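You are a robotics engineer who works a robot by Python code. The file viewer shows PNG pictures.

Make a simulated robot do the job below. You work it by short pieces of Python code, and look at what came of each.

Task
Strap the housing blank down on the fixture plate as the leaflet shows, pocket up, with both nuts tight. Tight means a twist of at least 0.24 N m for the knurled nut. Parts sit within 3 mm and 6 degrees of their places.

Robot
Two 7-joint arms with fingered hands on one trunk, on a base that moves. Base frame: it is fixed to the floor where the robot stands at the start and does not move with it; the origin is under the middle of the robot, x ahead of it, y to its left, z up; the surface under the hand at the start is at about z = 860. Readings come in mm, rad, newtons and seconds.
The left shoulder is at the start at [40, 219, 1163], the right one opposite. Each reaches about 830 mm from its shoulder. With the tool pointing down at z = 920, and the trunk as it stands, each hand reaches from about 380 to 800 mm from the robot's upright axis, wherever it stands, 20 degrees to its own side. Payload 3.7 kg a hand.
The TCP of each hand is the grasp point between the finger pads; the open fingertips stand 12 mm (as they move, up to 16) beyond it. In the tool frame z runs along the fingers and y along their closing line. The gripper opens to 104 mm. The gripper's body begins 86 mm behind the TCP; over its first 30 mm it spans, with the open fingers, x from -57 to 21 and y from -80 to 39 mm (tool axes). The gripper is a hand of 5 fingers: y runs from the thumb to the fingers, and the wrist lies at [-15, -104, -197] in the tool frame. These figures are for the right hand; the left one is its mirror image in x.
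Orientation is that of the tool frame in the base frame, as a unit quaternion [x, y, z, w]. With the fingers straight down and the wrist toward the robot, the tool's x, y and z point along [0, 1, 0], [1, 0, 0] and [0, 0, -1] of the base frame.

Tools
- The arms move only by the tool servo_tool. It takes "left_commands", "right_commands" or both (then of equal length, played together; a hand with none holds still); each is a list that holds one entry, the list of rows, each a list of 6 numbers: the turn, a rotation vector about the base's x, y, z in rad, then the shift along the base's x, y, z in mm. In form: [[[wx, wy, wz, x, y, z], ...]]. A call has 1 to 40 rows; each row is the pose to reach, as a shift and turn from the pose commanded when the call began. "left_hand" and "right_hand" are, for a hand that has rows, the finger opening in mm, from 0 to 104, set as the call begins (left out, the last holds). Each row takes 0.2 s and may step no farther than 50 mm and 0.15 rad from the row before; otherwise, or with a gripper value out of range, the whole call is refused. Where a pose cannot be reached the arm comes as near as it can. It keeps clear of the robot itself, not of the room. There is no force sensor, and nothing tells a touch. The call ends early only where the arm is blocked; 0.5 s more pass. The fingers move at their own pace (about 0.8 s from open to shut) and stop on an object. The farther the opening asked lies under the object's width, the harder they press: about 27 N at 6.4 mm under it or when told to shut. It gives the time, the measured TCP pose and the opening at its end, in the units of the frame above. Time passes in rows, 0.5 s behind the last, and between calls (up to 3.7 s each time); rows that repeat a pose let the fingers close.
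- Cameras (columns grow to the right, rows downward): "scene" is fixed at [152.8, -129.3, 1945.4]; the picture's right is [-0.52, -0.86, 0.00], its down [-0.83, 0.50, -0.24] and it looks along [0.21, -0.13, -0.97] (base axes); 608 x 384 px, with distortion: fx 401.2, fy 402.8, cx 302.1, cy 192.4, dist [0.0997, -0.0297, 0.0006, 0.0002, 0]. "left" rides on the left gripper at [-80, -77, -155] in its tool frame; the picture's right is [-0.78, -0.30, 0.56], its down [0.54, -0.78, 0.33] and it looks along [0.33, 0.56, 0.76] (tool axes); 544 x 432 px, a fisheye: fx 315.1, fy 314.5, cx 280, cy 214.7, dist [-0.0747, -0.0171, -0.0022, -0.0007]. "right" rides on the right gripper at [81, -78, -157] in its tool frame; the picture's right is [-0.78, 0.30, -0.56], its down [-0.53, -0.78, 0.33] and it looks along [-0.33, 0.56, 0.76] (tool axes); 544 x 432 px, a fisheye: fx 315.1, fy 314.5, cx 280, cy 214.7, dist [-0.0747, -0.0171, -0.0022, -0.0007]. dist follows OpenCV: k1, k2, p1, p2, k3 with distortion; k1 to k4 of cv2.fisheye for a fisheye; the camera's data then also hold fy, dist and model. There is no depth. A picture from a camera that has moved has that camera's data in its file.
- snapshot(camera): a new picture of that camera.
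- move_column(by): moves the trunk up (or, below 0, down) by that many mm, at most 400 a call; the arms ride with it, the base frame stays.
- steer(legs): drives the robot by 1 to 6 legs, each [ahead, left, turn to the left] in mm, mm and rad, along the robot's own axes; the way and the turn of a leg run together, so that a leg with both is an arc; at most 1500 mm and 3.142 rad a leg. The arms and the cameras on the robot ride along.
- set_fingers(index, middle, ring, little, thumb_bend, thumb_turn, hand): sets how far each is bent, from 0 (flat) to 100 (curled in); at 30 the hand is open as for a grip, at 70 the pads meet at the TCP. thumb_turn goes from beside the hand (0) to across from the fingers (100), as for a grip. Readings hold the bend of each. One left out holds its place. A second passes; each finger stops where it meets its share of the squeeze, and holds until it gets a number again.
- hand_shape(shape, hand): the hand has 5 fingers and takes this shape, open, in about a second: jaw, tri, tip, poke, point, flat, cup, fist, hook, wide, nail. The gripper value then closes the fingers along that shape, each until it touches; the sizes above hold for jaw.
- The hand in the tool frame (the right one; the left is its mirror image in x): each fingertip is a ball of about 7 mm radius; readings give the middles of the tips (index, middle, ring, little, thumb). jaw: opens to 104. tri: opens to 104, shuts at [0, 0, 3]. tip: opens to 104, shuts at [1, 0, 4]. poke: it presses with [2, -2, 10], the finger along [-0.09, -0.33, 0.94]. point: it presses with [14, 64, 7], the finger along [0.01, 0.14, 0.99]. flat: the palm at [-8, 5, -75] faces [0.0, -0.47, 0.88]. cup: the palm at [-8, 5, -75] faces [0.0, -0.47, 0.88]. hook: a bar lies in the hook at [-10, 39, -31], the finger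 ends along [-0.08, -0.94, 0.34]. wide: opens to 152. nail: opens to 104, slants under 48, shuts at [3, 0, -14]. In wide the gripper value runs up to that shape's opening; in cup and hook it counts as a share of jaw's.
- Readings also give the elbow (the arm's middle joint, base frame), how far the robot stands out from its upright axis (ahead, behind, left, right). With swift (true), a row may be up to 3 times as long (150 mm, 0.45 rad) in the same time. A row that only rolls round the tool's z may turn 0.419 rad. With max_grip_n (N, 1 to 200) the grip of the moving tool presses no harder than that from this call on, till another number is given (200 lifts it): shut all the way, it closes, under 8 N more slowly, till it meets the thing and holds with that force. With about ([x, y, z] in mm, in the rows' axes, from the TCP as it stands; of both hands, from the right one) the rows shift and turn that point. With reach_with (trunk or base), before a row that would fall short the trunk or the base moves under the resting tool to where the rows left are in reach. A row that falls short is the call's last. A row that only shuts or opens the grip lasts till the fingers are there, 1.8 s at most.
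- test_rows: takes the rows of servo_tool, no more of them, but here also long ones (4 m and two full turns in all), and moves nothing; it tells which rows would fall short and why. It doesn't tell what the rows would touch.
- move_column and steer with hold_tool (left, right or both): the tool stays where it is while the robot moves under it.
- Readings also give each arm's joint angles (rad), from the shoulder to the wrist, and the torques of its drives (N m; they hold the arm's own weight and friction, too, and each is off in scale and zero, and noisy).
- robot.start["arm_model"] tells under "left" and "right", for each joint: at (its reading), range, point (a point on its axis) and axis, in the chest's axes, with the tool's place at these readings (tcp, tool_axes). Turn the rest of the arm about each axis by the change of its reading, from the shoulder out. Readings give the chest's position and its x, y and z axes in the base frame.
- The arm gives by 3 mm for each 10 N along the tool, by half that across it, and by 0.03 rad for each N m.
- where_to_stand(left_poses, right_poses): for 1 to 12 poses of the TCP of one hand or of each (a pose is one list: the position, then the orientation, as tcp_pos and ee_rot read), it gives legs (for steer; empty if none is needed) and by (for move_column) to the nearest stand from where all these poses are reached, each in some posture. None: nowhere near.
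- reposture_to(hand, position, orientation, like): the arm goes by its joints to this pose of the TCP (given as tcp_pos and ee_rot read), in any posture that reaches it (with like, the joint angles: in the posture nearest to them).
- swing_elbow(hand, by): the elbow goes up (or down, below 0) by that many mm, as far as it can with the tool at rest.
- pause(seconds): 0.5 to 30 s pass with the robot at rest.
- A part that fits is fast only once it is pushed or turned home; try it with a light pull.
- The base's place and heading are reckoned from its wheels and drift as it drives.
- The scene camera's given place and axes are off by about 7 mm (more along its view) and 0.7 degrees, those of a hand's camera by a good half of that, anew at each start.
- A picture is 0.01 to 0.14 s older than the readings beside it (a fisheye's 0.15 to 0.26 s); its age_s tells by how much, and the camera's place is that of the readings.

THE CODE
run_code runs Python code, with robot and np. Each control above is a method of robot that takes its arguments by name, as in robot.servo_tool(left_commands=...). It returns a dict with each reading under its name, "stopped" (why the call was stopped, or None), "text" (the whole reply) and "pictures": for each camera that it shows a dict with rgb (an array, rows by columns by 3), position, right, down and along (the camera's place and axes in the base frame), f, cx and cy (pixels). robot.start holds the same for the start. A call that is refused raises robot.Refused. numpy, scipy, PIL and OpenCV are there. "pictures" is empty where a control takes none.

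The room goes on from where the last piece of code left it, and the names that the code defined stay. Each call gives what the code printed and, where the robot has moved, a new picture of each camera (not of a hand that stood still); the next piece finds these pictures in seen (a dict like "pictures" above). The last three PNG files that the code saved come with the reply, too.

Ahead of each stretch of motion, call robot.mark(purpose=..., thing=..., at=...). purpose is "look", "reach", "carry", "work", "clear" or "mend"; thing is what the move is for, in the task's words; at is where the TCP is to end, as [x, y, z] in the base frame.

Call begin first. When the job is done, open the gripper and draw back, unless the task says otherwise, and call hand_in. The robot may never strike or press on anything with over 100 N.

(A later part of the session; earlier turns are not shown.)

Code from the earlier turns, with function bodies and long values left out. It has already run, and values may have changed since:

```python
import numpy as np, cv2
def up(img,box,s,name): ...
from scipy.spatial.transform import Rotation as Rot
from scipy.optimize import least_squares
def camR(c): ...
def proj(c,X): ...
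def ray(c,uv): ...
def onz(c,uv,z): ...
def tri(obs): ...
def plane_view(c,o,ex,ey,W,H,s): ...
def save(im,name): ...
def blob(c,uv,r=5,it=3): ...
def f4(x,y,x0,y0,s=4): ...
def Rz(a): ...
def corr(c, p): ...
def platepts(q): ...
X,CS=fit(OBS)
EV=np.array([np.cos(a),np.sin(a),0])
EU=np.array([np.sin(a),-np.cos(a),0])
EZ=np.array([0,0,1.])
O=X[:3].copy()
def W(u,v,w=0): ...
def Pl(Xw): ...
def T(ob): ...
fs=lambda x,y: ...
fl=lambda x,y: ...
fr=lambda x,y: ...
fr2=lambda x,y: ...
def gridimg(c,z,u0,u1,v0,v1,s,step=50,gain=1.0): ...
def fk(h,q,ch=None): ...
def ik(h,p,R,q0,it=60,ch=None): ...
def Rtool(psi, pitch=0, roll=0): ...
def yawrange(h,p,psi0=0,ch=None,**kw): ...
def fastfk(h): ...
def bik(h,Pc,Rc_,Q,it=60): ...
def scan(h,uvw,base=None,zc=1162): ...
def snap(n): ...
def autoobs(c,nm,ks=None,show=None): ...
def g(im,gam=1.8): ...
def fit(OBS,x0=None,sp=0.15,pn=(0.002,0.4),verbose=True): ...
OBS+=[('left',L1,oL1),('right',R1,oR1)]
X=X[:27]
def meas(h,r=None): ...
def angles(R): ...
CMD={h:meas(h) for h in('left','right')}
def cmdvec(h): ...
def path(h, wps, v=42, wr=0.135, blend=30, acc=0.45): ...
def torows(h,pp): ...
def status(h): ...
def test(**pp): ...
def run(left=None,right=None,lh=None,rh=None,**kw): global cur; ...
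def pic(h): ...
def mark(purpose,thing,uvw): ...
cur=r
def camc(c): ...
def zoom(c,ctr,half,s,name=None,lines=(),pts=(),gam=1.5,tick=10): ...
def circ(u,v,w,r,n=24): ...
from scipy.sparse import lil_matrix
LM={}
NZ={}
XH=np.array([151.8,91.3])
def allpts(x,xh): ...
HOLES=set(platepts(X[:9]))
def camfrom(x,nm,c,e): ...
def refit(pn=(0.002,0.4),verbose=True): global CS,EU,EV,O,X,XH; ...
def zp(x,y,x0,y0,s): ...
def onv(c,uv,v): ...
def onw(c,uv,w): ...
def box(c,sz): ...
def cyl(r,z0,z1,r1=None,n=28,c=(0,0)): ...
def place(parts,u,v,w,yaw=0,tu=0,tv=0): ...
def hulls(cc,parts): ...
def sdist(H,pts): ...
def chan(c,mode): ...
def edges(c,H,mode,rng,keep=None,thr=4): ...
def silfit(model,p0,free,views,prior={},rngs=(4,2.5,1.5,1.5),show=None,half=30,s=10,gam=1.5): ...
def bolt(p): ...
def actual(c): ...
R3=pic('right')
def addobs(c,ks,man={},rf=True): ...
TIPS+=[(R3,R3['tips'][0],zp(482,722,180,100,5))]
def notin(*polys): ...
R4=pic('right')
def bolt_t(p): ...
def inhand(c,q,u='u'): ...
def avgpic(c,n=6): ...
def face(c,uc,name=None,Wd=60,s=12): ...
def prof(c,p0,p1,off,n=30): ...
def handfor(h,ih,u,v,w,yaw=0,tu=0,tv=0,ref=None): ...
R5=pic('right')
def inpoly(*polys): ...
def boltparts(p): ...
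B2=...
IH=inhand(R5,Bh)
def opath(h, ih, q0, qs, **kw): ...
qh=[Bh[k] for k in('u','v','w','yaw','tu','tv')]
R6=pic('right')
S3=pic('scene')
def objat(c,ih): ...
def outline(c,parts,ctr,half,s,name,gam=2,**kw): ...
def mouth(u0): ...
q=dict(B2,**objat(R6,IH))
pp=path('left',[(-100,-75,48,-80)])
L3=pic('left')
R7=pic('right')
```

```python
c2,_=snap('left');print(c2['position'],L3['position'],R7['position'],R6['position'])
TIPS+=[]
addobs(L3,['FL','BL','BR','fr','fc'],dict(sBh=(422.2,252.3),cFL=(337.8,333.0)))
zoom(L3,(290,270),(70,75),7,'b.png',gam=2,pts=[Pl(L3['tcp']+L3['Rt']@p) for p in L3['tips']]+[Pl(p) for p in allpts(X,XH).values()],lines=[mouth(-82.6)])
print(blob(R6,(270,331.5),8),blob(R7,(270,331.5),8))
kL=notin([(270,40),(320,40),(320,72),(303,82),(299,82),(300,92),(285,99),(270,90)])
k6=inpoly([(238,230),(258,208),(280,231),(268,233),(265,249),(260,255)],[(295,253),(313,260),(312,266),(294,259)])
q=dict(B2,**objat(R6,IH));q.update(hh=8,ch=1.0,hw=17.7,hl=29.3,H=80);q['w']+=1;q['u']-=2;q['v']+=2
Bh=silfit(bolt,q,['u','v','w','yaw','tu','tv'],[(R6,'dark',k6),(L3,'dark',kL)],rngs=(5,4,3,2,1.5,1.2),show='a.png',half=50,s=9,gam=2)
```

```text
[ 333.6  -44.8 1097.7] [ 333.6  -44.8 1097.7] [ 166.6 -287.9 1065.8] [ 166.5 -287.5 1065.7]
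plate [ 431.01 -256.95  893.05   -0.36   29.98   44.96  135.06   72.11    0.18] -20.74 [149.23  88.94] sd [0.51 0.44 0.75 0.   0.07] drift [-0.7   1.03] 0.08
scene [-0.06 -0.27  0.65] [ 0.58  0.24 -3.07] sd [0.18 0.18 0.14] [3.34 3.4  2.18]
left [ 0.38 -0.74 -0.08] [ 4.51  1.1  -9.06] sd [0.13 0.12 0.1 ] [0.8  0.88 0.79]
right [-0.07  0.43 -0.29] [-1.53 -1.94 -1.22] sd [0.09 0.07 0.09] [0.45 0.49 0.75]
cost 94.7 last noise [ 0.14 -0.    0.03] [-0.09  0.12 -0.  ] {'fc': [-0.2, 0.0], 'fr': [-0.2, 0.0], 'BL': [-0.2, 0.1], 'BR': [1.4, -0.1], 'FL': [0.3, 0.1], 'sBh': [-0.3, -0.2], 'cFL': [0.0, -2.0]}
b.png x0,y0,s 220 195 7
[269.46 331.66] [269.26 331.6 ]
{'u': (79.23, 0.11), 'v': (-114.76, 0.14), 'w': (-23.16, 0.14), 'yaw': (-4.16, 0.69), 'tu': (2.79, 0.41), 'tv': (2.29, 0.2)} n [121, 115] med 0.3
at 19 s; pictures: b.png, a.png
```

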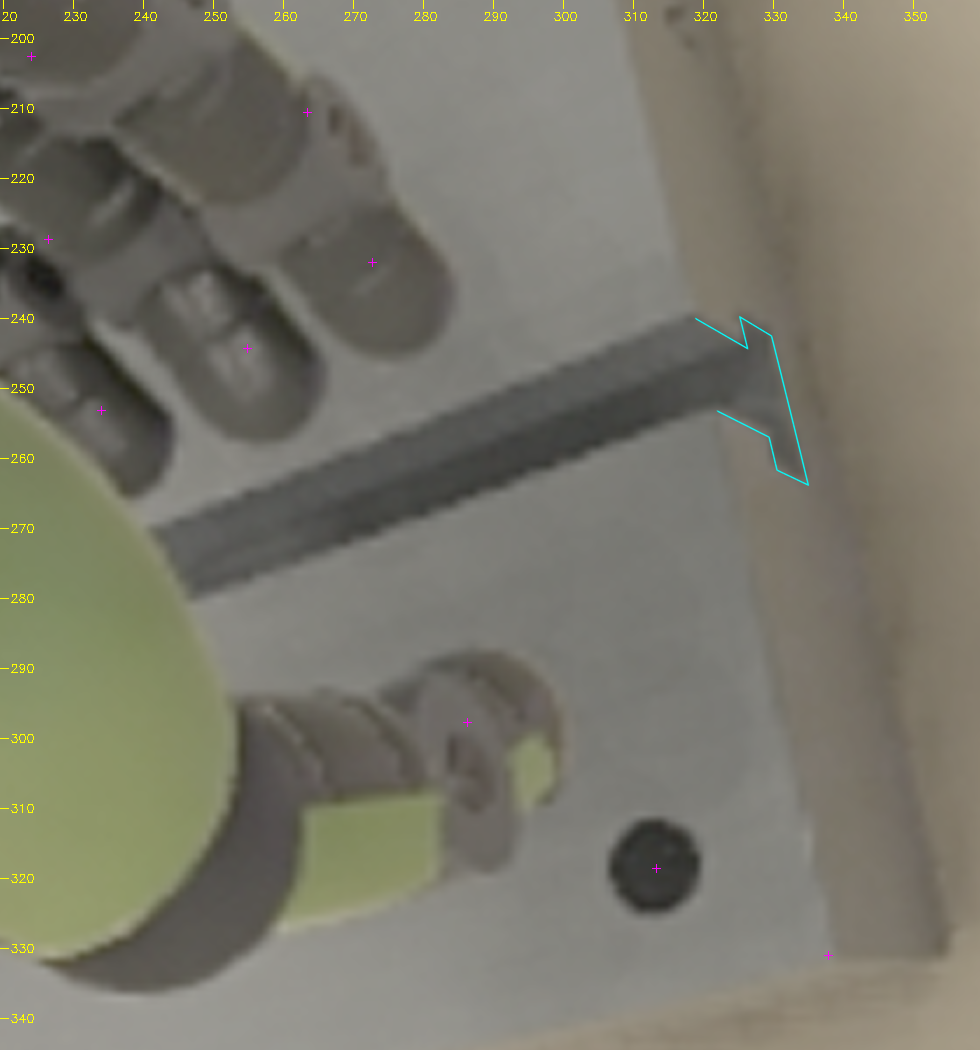

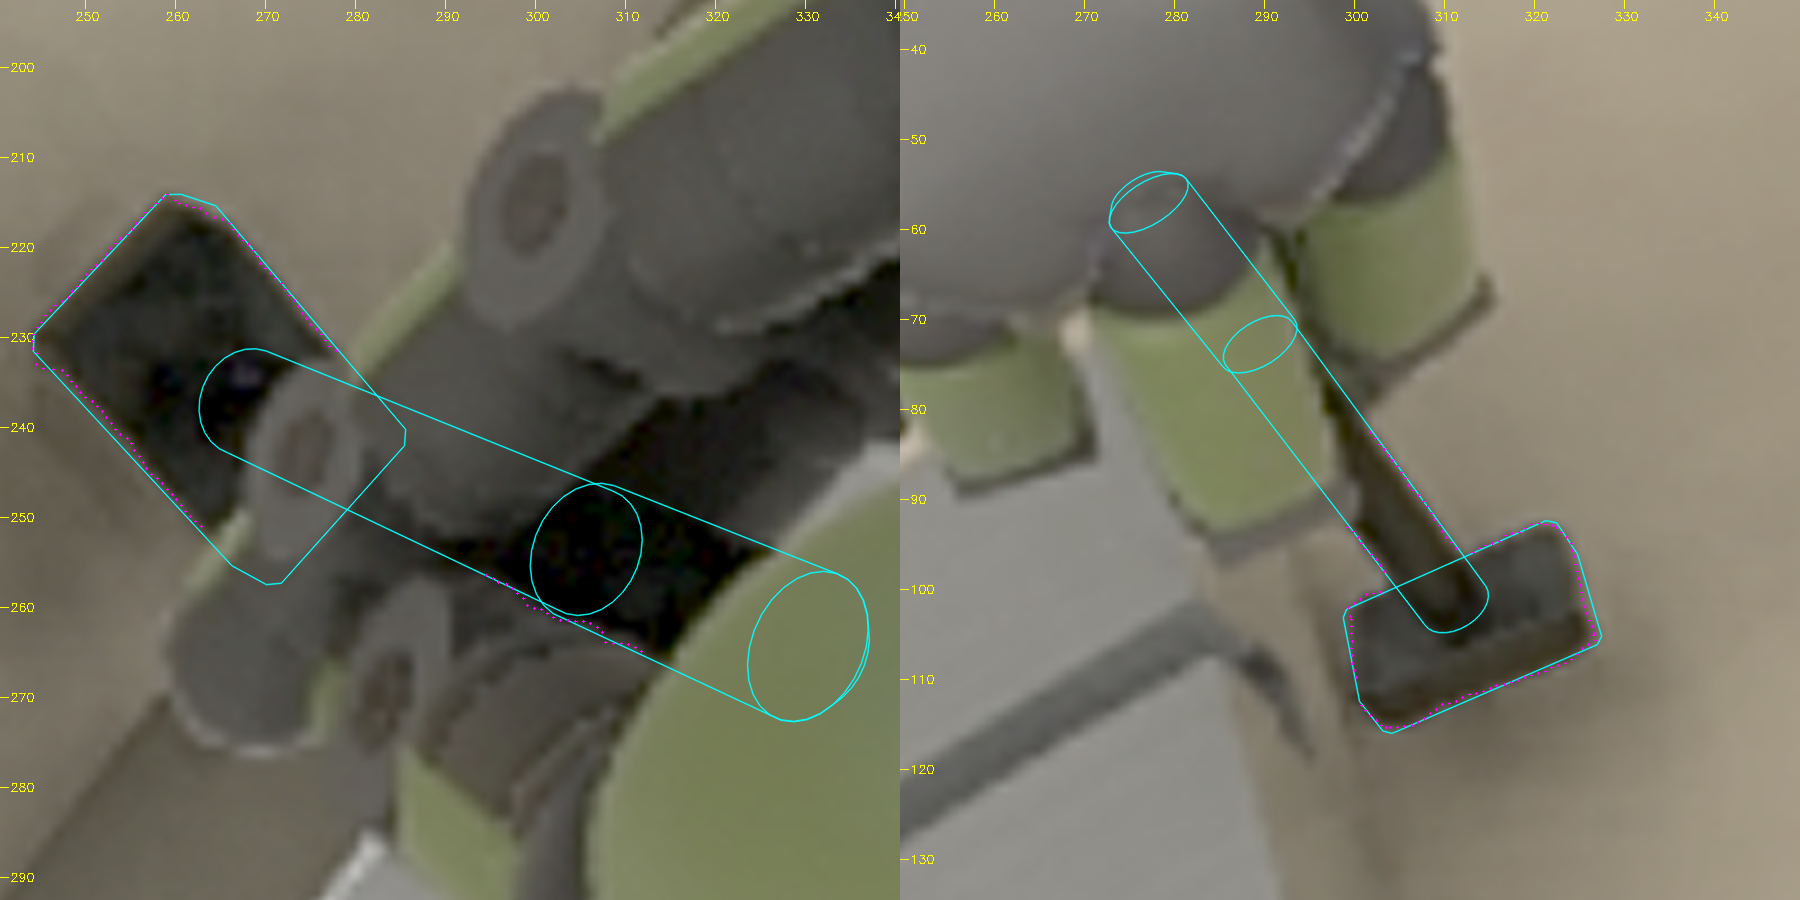

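```python
import inspect
o=OBS[-1][2];o.pop('BR');o['cFL']=np.array([338.2,331.2])
TIPS+=[(L3,L3['tips'][0],np.array([274.3,235.6])),(L3,L3['tips'][1],np.array([255.7,247.4]))]
PRI=np.array([4,4,7.])
def refit(pn=(0.002,0.5),verbose=True):
    global X,CS,O,EU,EV,XH
    n=len(OBS);cnt={}
    for nm,c,o in OBS:
        for k in o:
            if k not in HOLES and k[0]!='c':cnt[k]=cnt.get(k,0)+1
    lm=[k for k in cnt if cnt[k]>1]
    for k in lm:
        if k not in LM:LM[k]=tri([(camc(c),o[k]) for nm,c,o in OBS if k in o])[0]
    B=32+3*len(lm)
    def res(x,sp=False):
        pts=allpts(x,x[30:32]);pts.update({k:x[32+3*j:35+3*j] for j,k in enumerate(lm)});r=[];own=[]
        for i,(nm,c,o) in enumerate(OBS):
            e=x[B+6*i:B+6*i+6];ks=[k for k in o if k in pts];rr=[e[:3]/pn[0],e[3:]/pn[1]]
            if ks:
                sg=np.array([0.2 if k in HOLES else 0.6 for k in ks])[:,None]
                rr.append(((proj(camfrom(x,nm,c,e),np.array([pts[k] for k in ks]))-np.array([o[k] for k in ks]))/sg).ravel())
            r.append(np.concatenate(rr));own+=[i]*len(r[-1])
        for c,p,uv in TIPS:
            i={'left':15,'right':21}[c['name']];r.append((proj(corr(c,x[i:i+6]),c['tcp']+c['Rt']@p)-uv)/1.5)
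        r+=[x[9:12]/0.008,x[12:15]/np.array([5,5,9]),x[15:18]/0.007,x[18:21]/PRI,x[21:24]/0.007,x[24:27]/PRI,x[27:29]/4,x[29:30]/0.01]
        r=np.concatenate(r)
        if sp:
            S=lil_matrix((len(r),len(x)));S[:,:B]=1
            for j,i in enumerate(own):S[j,B+6*i:B+6*i+6]=1
            return S
        return r
    xi=np.r_[X[:30],XH,np.ravel([LM[k] for k in lm]),np.ravel([NZ.get(i,np.zeros(6)) for i in range(n)])]
    from scipy.optimize._numdiff import approx_derivative,group_columns
    S=res(xi,True).tocsc();gr=group_columns(S)
    s=least_squares(res,xi,jac=lambda x:approx_derivative(res,x,method='2-point',abs_step=1e-6,sparsity=(S,gr)).toarray(),x_scale='jac',loss='soft_l1',f_scale=2,max_nfev=15)
    sd=np.sqrt(np.diag(np.linalg.inv(s.jac.T@s.jac)));x=s.x
    X=x[:30];XH=x[30:32]
    for j,k in enumerate(lm):LM[k]=x[32+3*j:35+3*j]
    for i in range(n):NZ[i]=x[B+6*i:B+6*i+6]
    CS=[camfrom(x,nm,c,NZ[i]) for i,(nm,c,o) in enumerate(OBS)]
    a=X[3];EV=np.array([np.cos(a),np.sin(a),0]);EU=np.array([np.sin(a),-np.cos(a),0]);O=X[:3].copy()
    if verbose:
        print('plate',x[:9],round(np.degrees(x[3]),2),XH,'sd',sd[:3])
        for nm,i in(('left',15),('right',21)): print(nm,np.degrees(x[i:i+3]),x[i+3:i+6],'sd',np.degrees(sd[i:i+3]),sd[i+3:i+6])
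        pts=allpts(X,XH);pts.update(LM);nm,c,o=OBS[-1]
        print('cost',round(s.cost,1),'last noise',np.degrees(x[-6:-3]),x[-3:],{k:np.round(proj(CS[-1],pts[k])-o[k],1).tolist() for k in o if k in pts})
def resid():
    pts=allpts(X,XH);pts.update(LM)
    for i,(nm,c,o) in enumerate(OBS):
        print(i,nm,np.degrees(NZ[i][:3]),NZ[i][3:],{k:np.round(proj(CS[i],pts[k])-o[k],1).tolist() for k in o if k in pts and np.abs(proj(CS[i],pts[k])-o[k]).max()>(0.35 if k in HOLES else 0.9)})
refit();resid()
print([proj(corr(c,X[15:21] if c['name']=='left' else X[21:27]),c['tcp']+c['Rt']@p)-uv for c,p,uv in TIPS])
print(prof(L3,(70,-85,0),(97,-85,0),(0,60,0)),prof(L3,(-97,-85,0),(-70,-85,0),(0,40,0)))
Bh=silfit(bolt,Bh,['u','v','w','yaw','tu','tv','hw','hl','hh'],[(R6,'dark',k6),(L3,'dark',kL)],rngs=(2,1.5,1.2),prior=dict(hh=1),show='a.png',half=50,s=9,gam=2)
zoom(L3,(292,108),22,22,'b.png',lines=[mouth(82.5)],gam=1.5)
```

```text
plate [ 430.65 -257.32  894.13   -0.36   29.98   44.93  135.07   72.09    0.12] -20.83 [149.07  89.11] sd [0.55 0.48 0.85]
left [ 0.34 -0.68 -0.16] [  4.36   0.33 -10.03] sd [0.14 0.13 0.11] [0.74 0.86 0.9 ]
right [-0.04  0.4  -0.35] [-1.34 -2.09 -2.24] sd [0.09 0.08 0.09] [0.55 0.58 0.82]
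cost 62.9 last noise [ 0.02 -0.02  0.06] [ 0.21  0.21 -0.27] {'fc': [-0.0, 0.0], 'fr': [-0.0, 0.1], 'BL': [-0.0, -0.0], 'FL': [0.1, 0.1], 'sBh': [-0.4, -0.2], 'cFL': [-0.4, -0.5]}
0 scene [ 0.  0. -0.] [ 0. -0. -0.] {}
1 left [ 0.01 -0.04  0.  ] [-0.02  0.17  0.1 ] {}
2 right [-0.01  0.02 -0.05] [ 0.01 -0.16  0.16] {}
3 left [-0.04  0.06 -0.07] [-0.28 -0.2  -0.06] {}
4 right [ 0.1   0.04 -0.01] [-0.64  0.36  0.2 ] {}
5 right [-0.06  0.05  0.02] [ 0.1   0.28 -0.32] {'FL': [-0.1, 0.4], 'cFR': [0.1, -1.1]}
6 right [-0.04 -0.08 -0.12] [ 0.45 -0.61  1.09] {}
7 right [ 0.01 -0.    0.05] [-0.14  0.03  0.18] {}
8 right [ 0.01 -0.07 -0.  ] [0.1  0.36 0.02] {}
9 right [0.09 0.1  0.05] [ 0.15 -0.53 -1.22] {'BL': [0.6, -0.1], 'BR': [-0.5, -0.6]}
10 left [ 0.02 -0.02  0.06] [ 0.21  0.21 -0.27] {}
[array([-1.37, -1.55]), array([ 0.73, -1.25]), array([-0.72,  0.62]), array([-0.75, -2.23]), array([ 0.06, -1.84])]
(array([ 76.29, -85.  ,   0.  ]), array([ 87.53, -85.  ,   0.  ])) (array([-87.66, -85.  ,   0.  ]), array([-76.23, -85.  ,   0.  ]))
{'u': (79.33, 0.08), 'v': (-114.68, 0.17), 'w': (-23.69, 0.23), 'yaw': (-5.37, 0.57), 'tu': (2.47, 0.42), 'tv': (2.14, 0.17), 'hw': (16.47, 0.18), 'hl': (28.99, 0.3), 'hh': (9.38, 0.38)} n [117, 115] med 0.2
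b.png x0,y0,s 270 86 22
at 19 s; pictures: a.png, b.png
```

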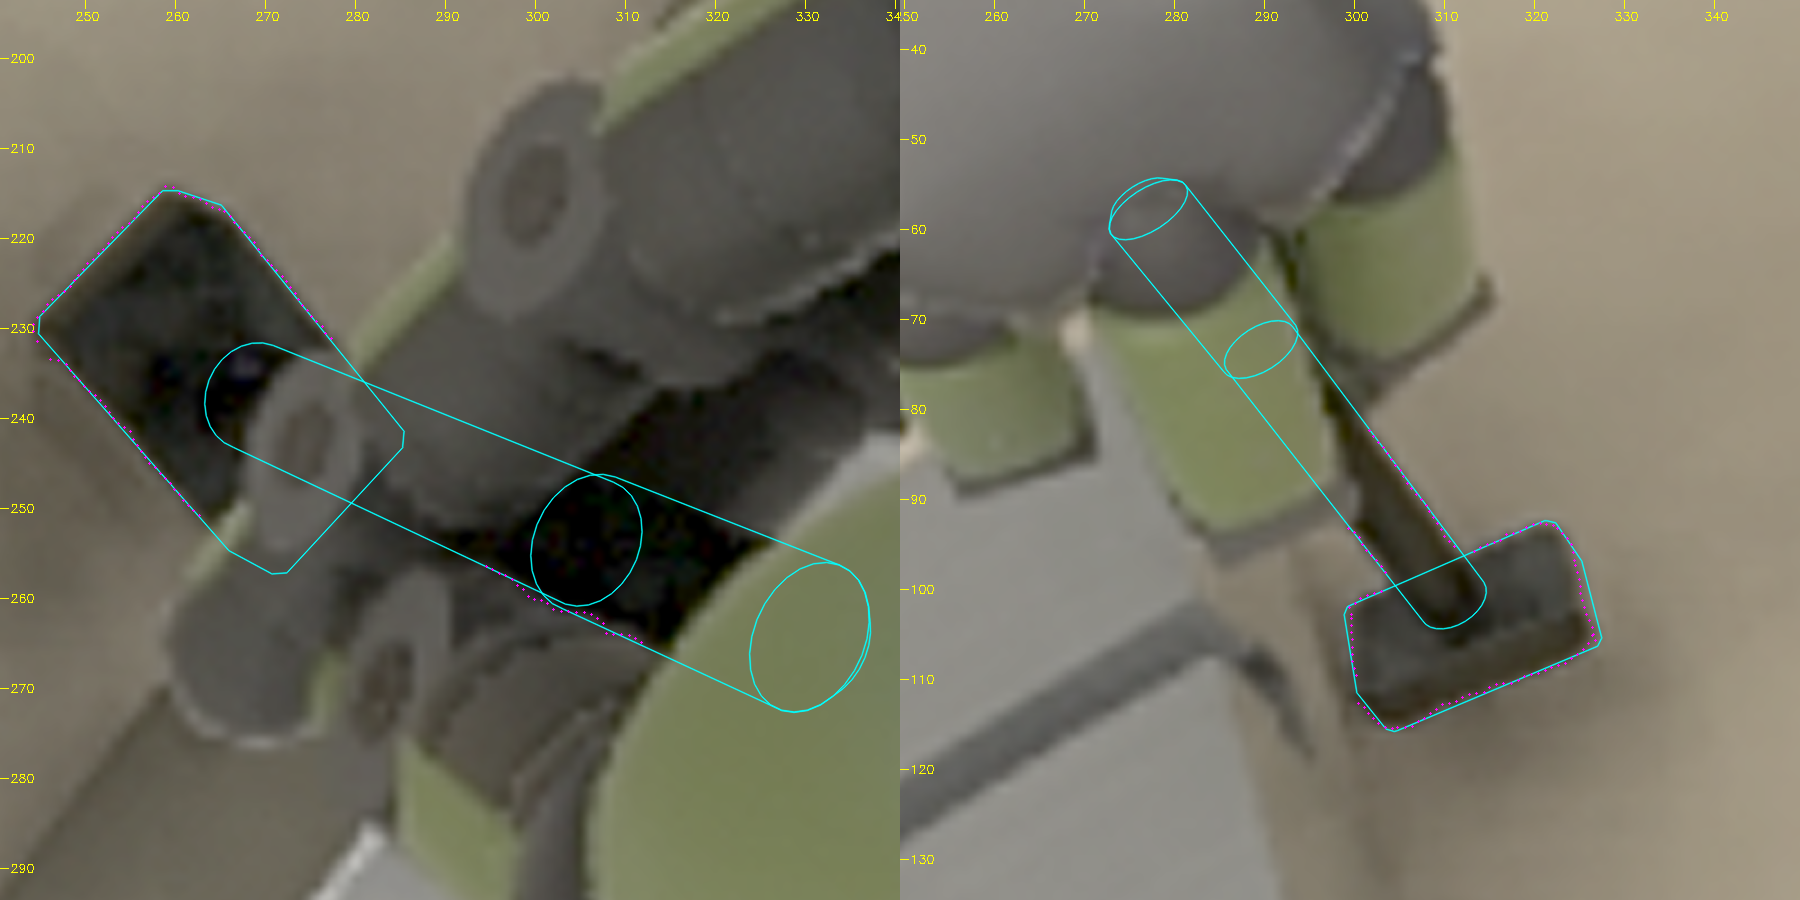

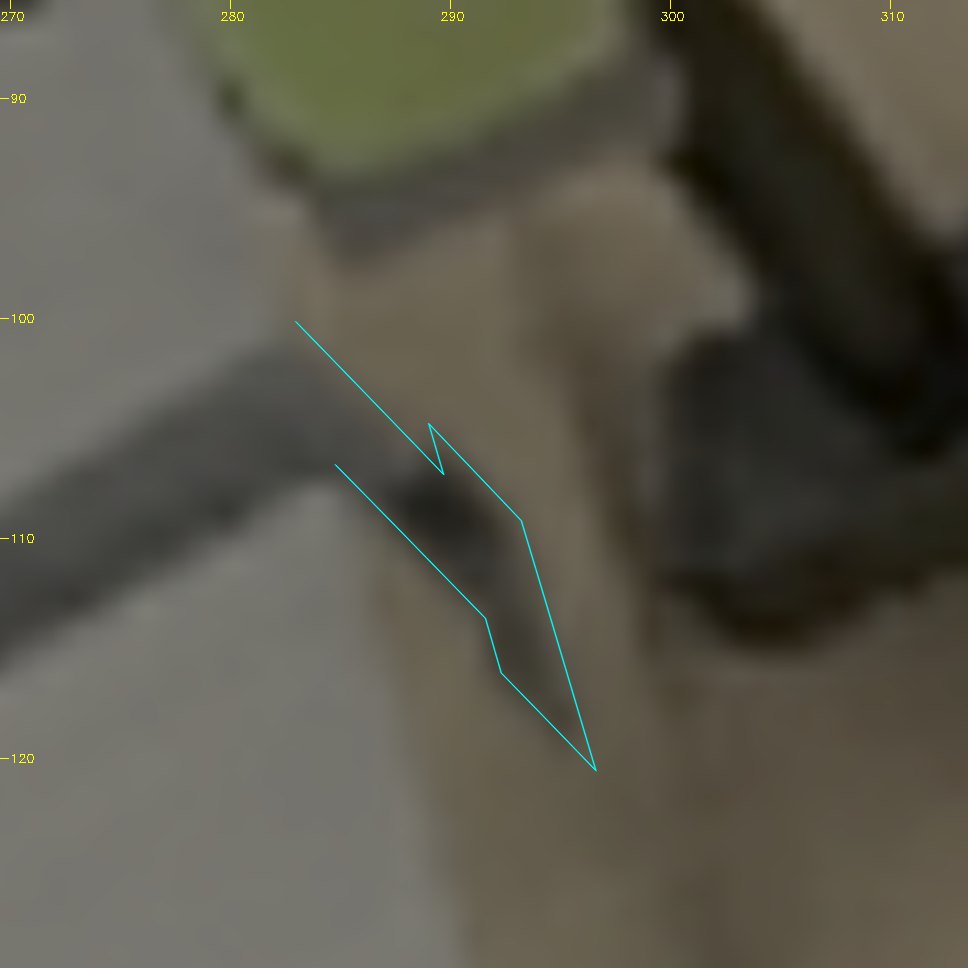

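```python
def face(c,uc,Wd=50,s=11):
    im=plane_view(camc(c),W(uc,-90,-18),EU,-EZ,Wd,50,s).astype(float);lo,hi=np.percentile(im,[1,90]);im=np.clip((im-lo)/(hi-lo)*200+20,0,255).astype(np.uint8)
    for w_ in range(0,-40,-5):cv2.line(im,(0,int((7-w_)*s)),(30,int((7-w_)*s)),(255,255,0));cv2.putText(im,str(w_),(32,int((7-w_)*s)+4),0,0.5,(255,255,0))
    for u_ in range(int((uc-Wd/2)//5*5+5),int(uc+Wd/2),5):x=int((u_-uc+Wd/2)*s);cv2.line(im,(x,0),(x,20),(255,255,0));cv2.putText(im,str(u_),(x-14,34),0,0.45,(255,255,0))
    return im
save(np.vstack([np.hstack([face(R4,-82),face(R5,-82),face(R6,-82)]),np.hstack([face(R5,82),face(L3,-82),face(L3,82)])]),'a.png')
for c in(R3,R4,R6,L3):print(prof(c,(-80,-90,-8),(-80,-90,-30),(5,0,0)),prof(c,(-60,-90,-25),(-60,-90,-45),(-10,0,0)))
```

```text
(array([-80.  , -90.  , -11.64]), array([-80. , -90. , -13.4])) (array([-60.  , -90.  , -37.98]), array([-60.  , -90.  , -35.43]))
(array([-80.  , -90.  , -24.38]), array([-80.  , -90.  , -21.78])) (array([-60.  , -90.  , -30.91]), array([-60.  , -90.  , -36.03]))
(array([-80.  , -90.  , -14.01]), array([-80.  , -90.  , -11.86])) (array([-60.  , -90.  , -32.67]), array([-60.  , -90.  , -36.08]))
(array([-80.  , -90.  , -12.25]), array([-80. , -90. , -20.9])) (array([-60.  , -90.  , -28.66]), array([-60.  , -90.  , -37.68]))
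at 19 s; pictures: a.png
```

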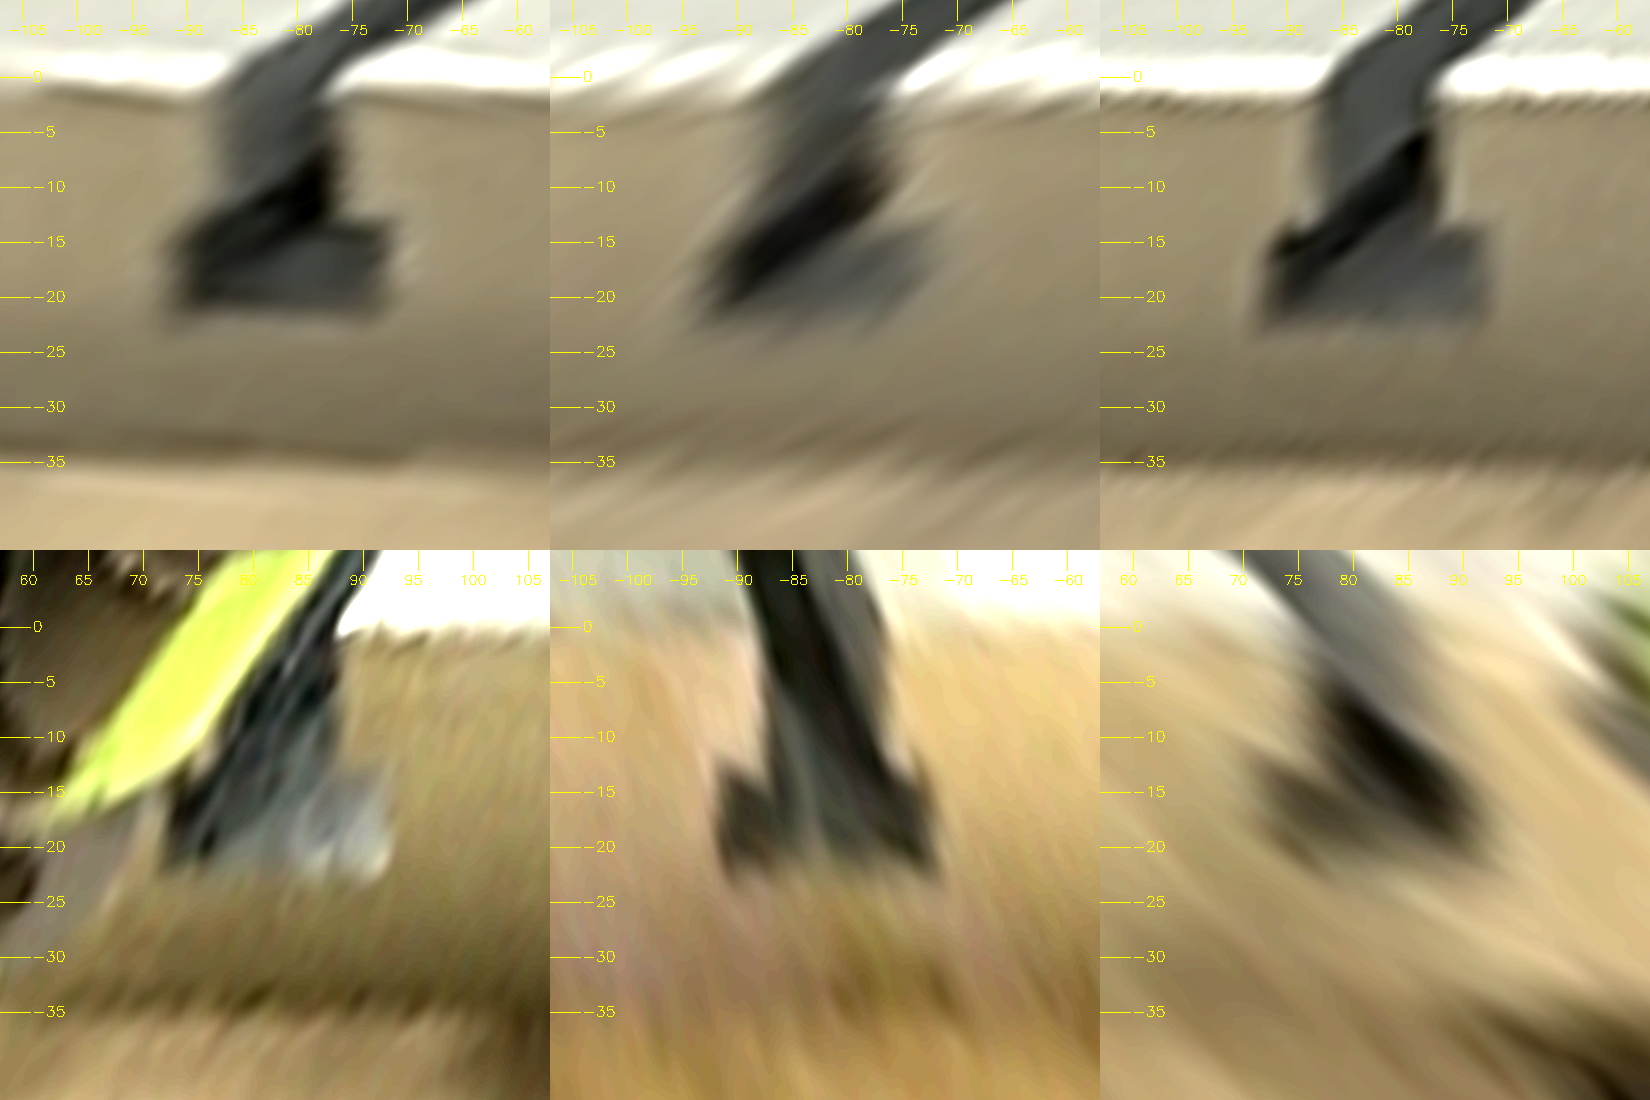

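```python
def ihcmd(h,q):
    p,R=CMD[h];M=np.c_[EU,EV,EZ];Ro=M@Rot.from_rotvec(np.radians([q.get('tu',0),q.get('tv',0),0])).as_matrix()@Rz(np.radians(q.get('yaw',0)))
    return R.T@(W(q['u'],q['v'],q['w'])-p),R.T@Ro
qv=lambda q:[q.get(k,0) for k in('u','v','w','yaw','tu','tv')]
IH=ihcmd('right',Bh);wb=-17.4-Bh['hh']/2
pp=opath('right',IH,qv(Bh),[(82,-107.5,wb,0,0,0)],v=5,wr=0.04,blend=1);print(pp[-1]);test(right=pp)
mark('carry','T-bolt',pp[-1]+[0,107,0,0,0,0])
run(right=pp)
R8=pic('right');avgpic(R8,4);L4=pic('left');avgpic(L4,4)
addobs(L4,['FL','BL','fr','fc'],rf=False);addobs(R8,['FL','FR','BR','BL'])
q=dict(Bh,u=82,v=-107.5,w=wb,yaw=0,tu=0,tv=0)
save(np.hstack([outline(R8,bolt(q),(285,245),50,9,None),outline(L4,bolt(q),(295,90),50,9,None,lines=[mouth(82)])]),'a.png')
```

```text
[  99.37 -100.84   24.03  104.13   26.42  -12.1 ]
every row is in reach
right fingertips at the last pose, as now bent (base frame): [[292.0, -312.0, 913.0], [310.0, -315.0, 920.0], [314.0, -291.0, 983.0], [325.0, -290.0, 991.0], [300.0, -307.0, 917.0]]
t 20.6 rows 5 stopped None
["right joints allow a turn about the tool's z of: [0.524, -0.698]"]
right at [ 100.14 -101.57   24.77] [104.11  26.43 -12.2 ] err [ 0.77 -0.74  0.74] [ 0.1   0.01 -0.02] gap 0.1 elbow [ 338. -196.  422.] q [-0.899, 2.482, 0.7, 2.34, 1.518, -0.688, -0.311]
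plate [ 430.47 -257.35  894.83   -0.36   29.96   44.89  134.99   72.05    0.14] -20.82 [148.96  89.06] sd [0.51 0.43 0.77]
left [ 0.38 -0.62 -0.19] [  4.61  -0.19 -10.81] sd [0.12 0.11 0.1 ] [0.68 0.75 0.79]
right [-0.11  0.37 -0.34] [-1.16 -1.97 -2.17] sd [0.09 0.07 0.09] [0.53 0.55 0.77]
cost 77.2 last noise [0.11 0.02 0.04] [ 0.4   0.44 -1.07] {'BL': [0.8, 0.0], 'BR': [-0.3, -0.4], 'FL': [-0.3, 0.1], 'FR': [0.2, 0.0]}
at 21 s; pictures: scene, right, a.png
```

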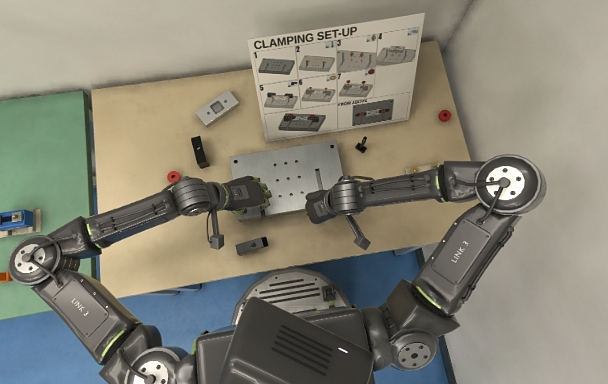

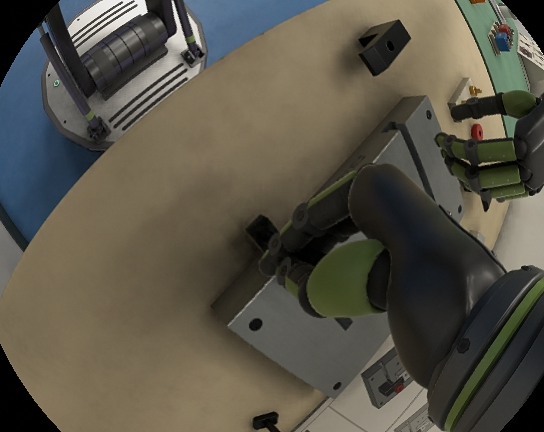

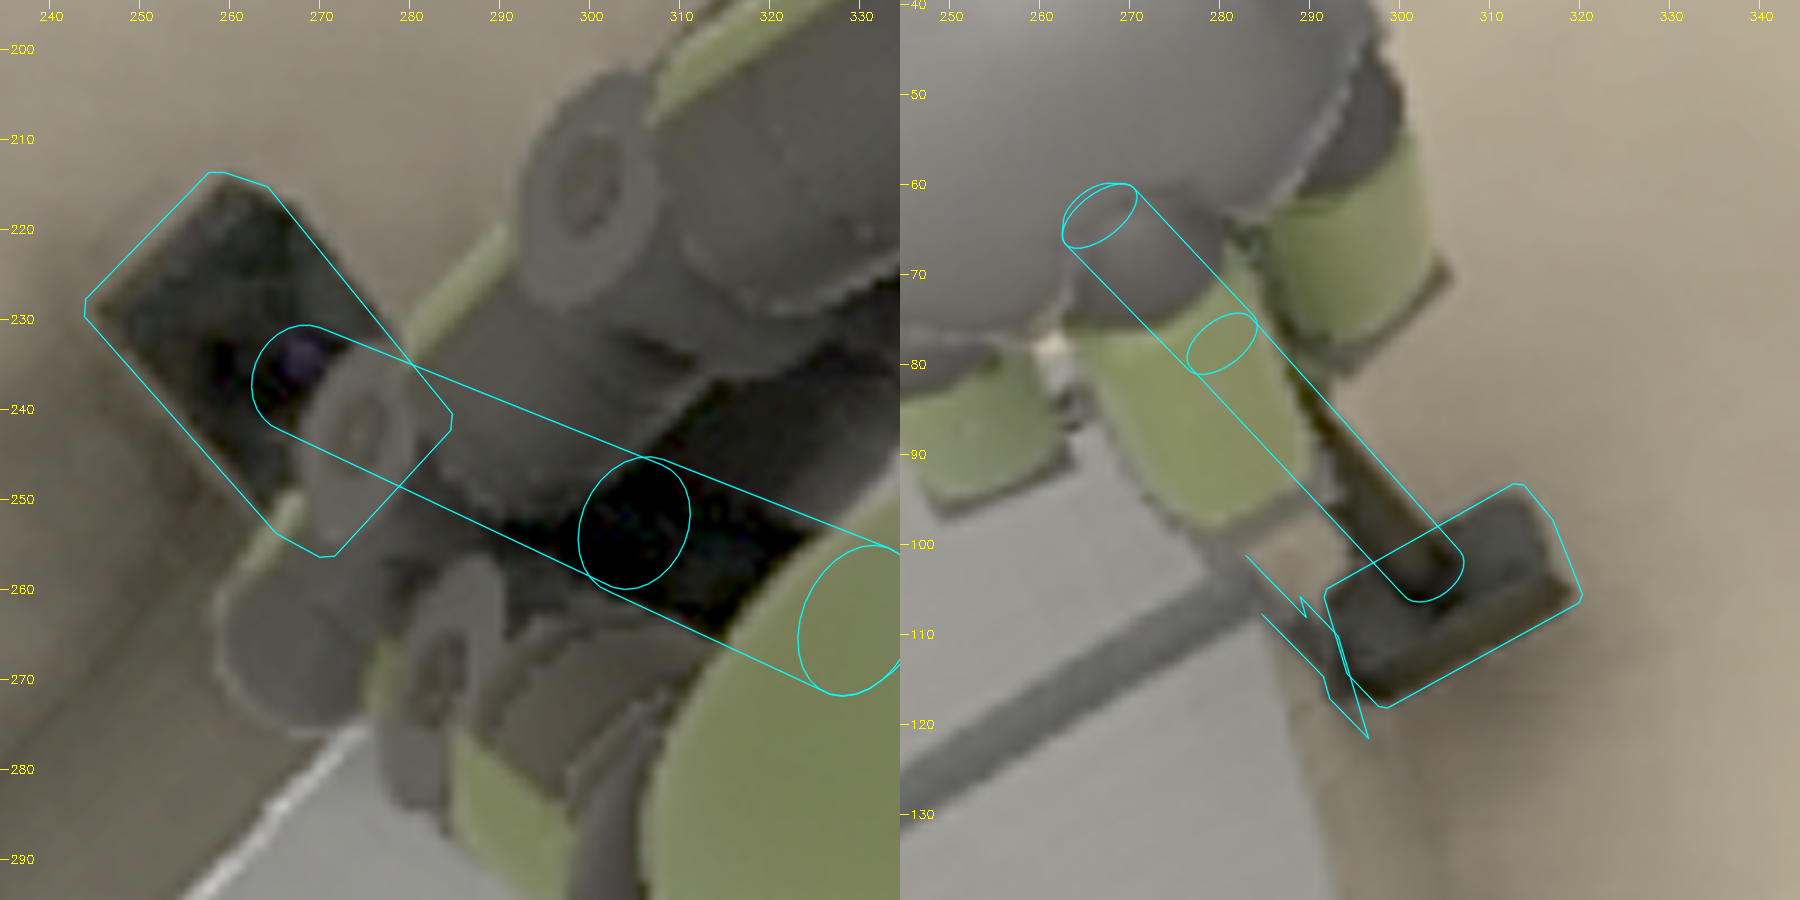

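```python
kL=notin([(260,40),(312,40),(312,74),(295,85),(291,85),(295,97),(280,102),(260,95)],[(288,106),(294,111),(299,125),(286,120)])
Bh=silfit(bolt,q,['u','v','w','yaw','tu','tv'],[(R8,'dark',k6),(L4,'dark',kL)],rngs=(2,1.5,1.2),show='a.png',half=50,s=9,gam=2)
print('head centre',Bh['w']+Bh['hh']/2)
IH=ihcmd('right',Bh)
if abs(Bh['u']-82)<1.5 and abs(Bh['w']-wb)<1.5:
    tg=handfor('right',IH,82,-107.5,wb);tg[3:]=cmdvec('right')[3:];tg[:3]=cmdvec('right')[:3]+[82-Bh['u'],0,wb-Bh['w']]
    pp=[tg+[0,d,0,0,0,0] for d in(0.5,2,4,7,11,16,21,26)]
    run(right=pp)
    R9=pic('right');L5=pic('left')
    q=dict(Bh,u=82,v=Bh['v']+26,w=wb)
    save(np.hstack([outline(R9,bolt(q),(285,245),50,9,None),outline(L5,bolt(q),(280,100),50,9,None,lines=[mouth(82)])]),'b.png')
```

```text
{'u': (81.49, 0.07), 'v': (-106.44, 0.13), 'w': (-21.47, 0.13), 'yaw': (-0.65, 0.55), 'tu': (1.2, 0.39), 'tv': (0.69, 0.19)} n [108, 100] med 0.1
head centre -16.784339128935585
t 22.6 rows 8 stopped None
["right joints allow a turn about the tool's z of: [0.698, -0.524]"]
right at [ 98.49 -75.7   24.17] [104.13  26.43 -12.32] err [-1.28 -1.01  1.46] [0.21 0.04 0.01] gap 0.1 elbow [ 341. -188.  414.] q [-0.925, 2.498, 0.712, 2.244, 1.6, -0.684, -0.421]
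at 23 s; pictures: scene, right, a.png, b.png
```

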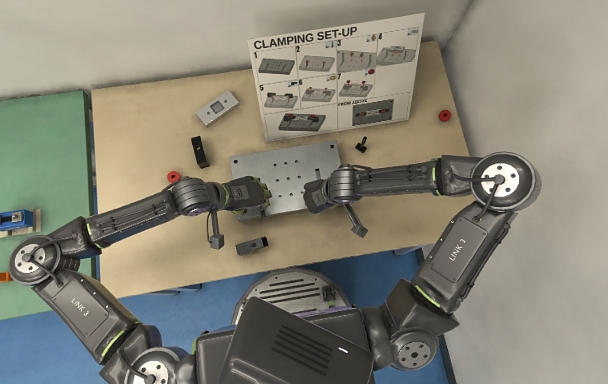

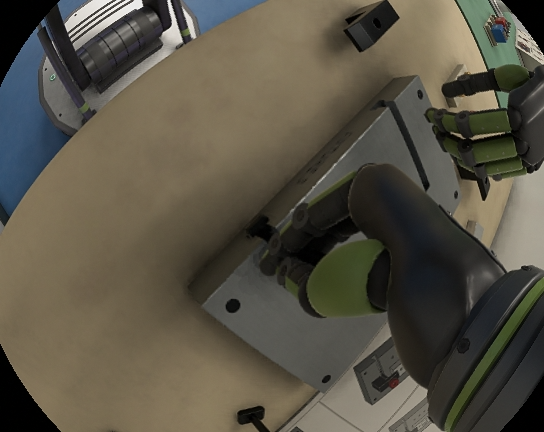

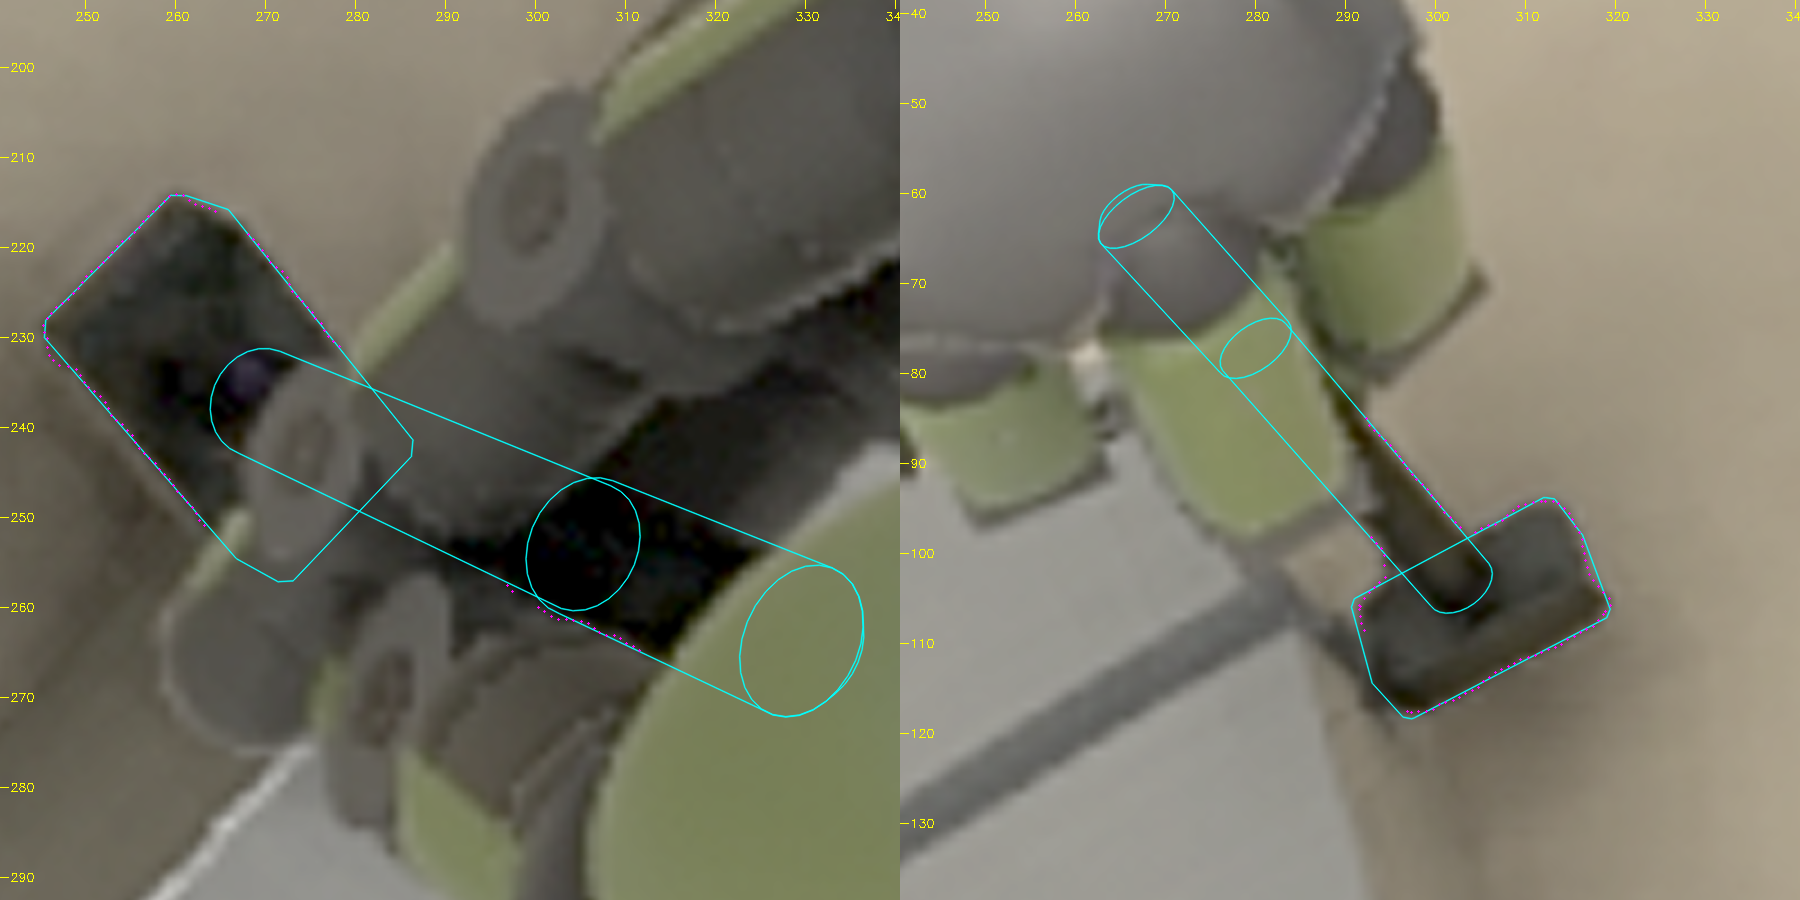

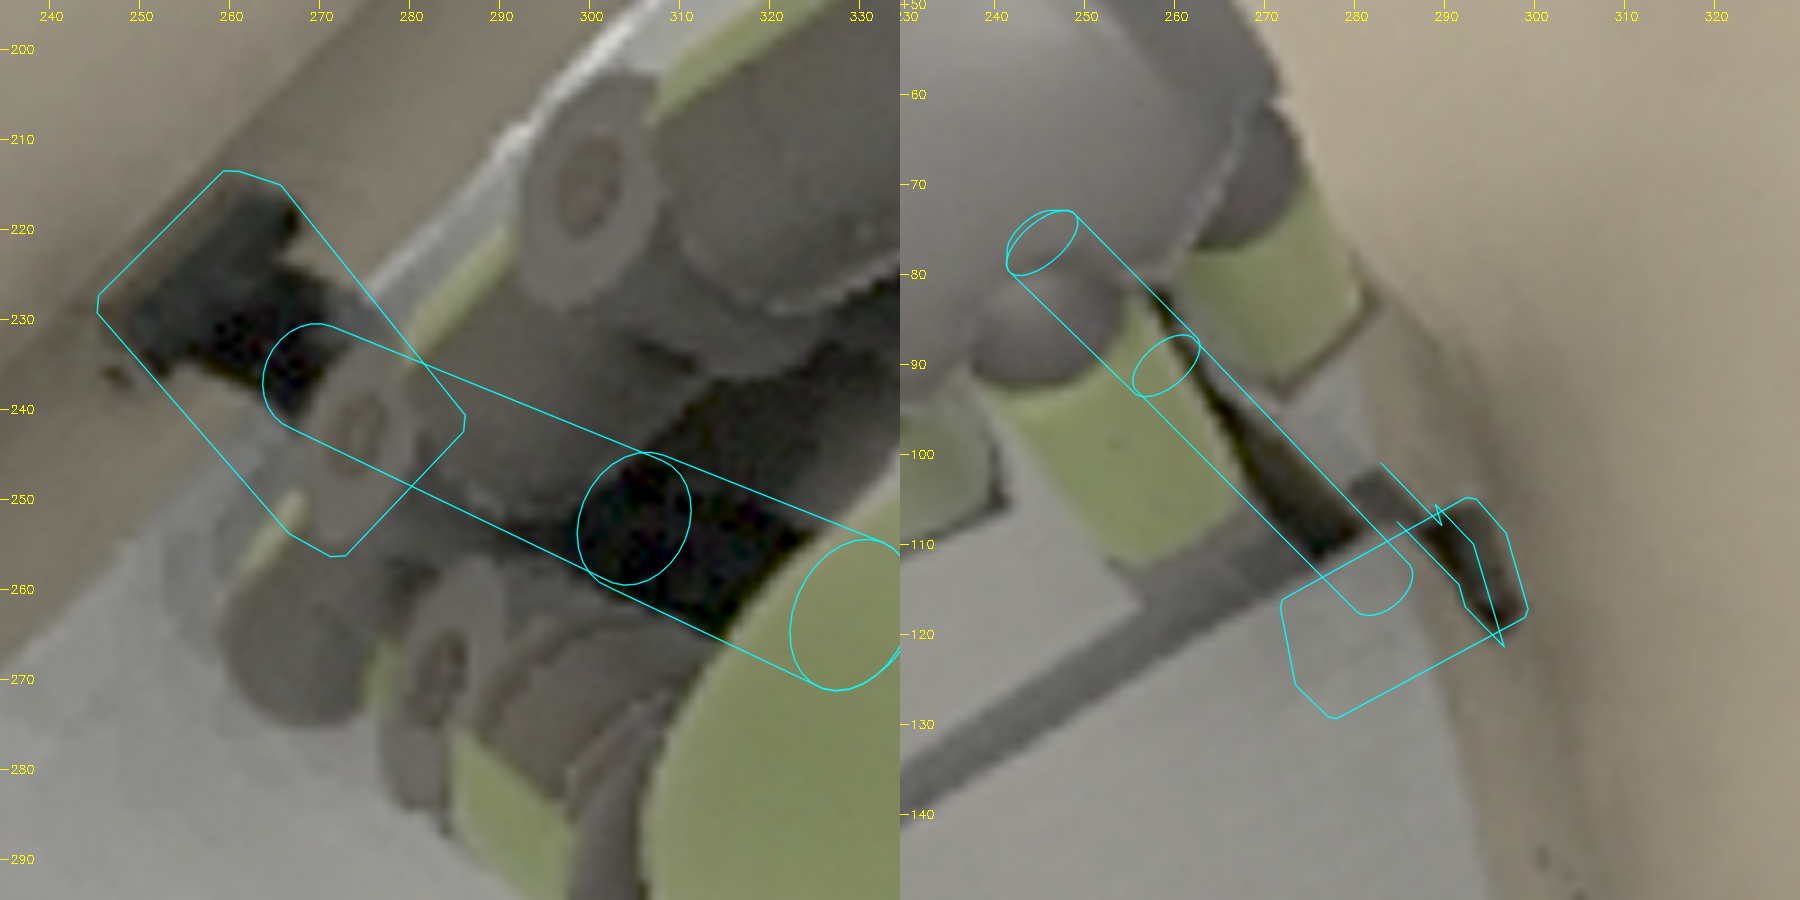

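```python
v=cmdvec('right');d=0.3-(Bh['v']+26)
pp=path('right',[v+[0.7,d,-0.5,0,0,0]],v=10);test(right=pp)
run(right=pp)
R10=pic('right');L6=pic('left');avgpic(L6,3);avgpic(R10,3)
q=dict(Bh,u=82,v=0,w=wb,tu=0,tv=0,yaw=0)
save(np.hstack([outline(R10,bolt(q),(285,245),50,9,None),outline(L6,bolt(q),(82,0,10),50,9,None,lines=[mouth(82)])]),'b.png')
```

```text
every row is in reach
right fingertips at the last pose, as now bent (base frame): [[391.0, -352.0, 912.0], [409.0, -354.0, 919.0], [414.0, -330.0, 982.0], [424.0, -329.0, 990.0], [399.0, -346.0, 916.0]]
t 25.1 rows 11 stopped None
["right joints allow a turn about the tool's z of: [0.349, -0.175]"]
right at [100.86   4.15  22.47] [104.1   26.43 -12.2 ] err [ 0.39 -1.89  0.26] [ 0.1   0.01 -0.02] gap 0.1 elbow [ 324. -169.  394.] q [-1.04, 2.545, 0.791, 1.93, 1.822, -0.738, -0.738]
at 25 s; pictures: scene, right, b.png
```

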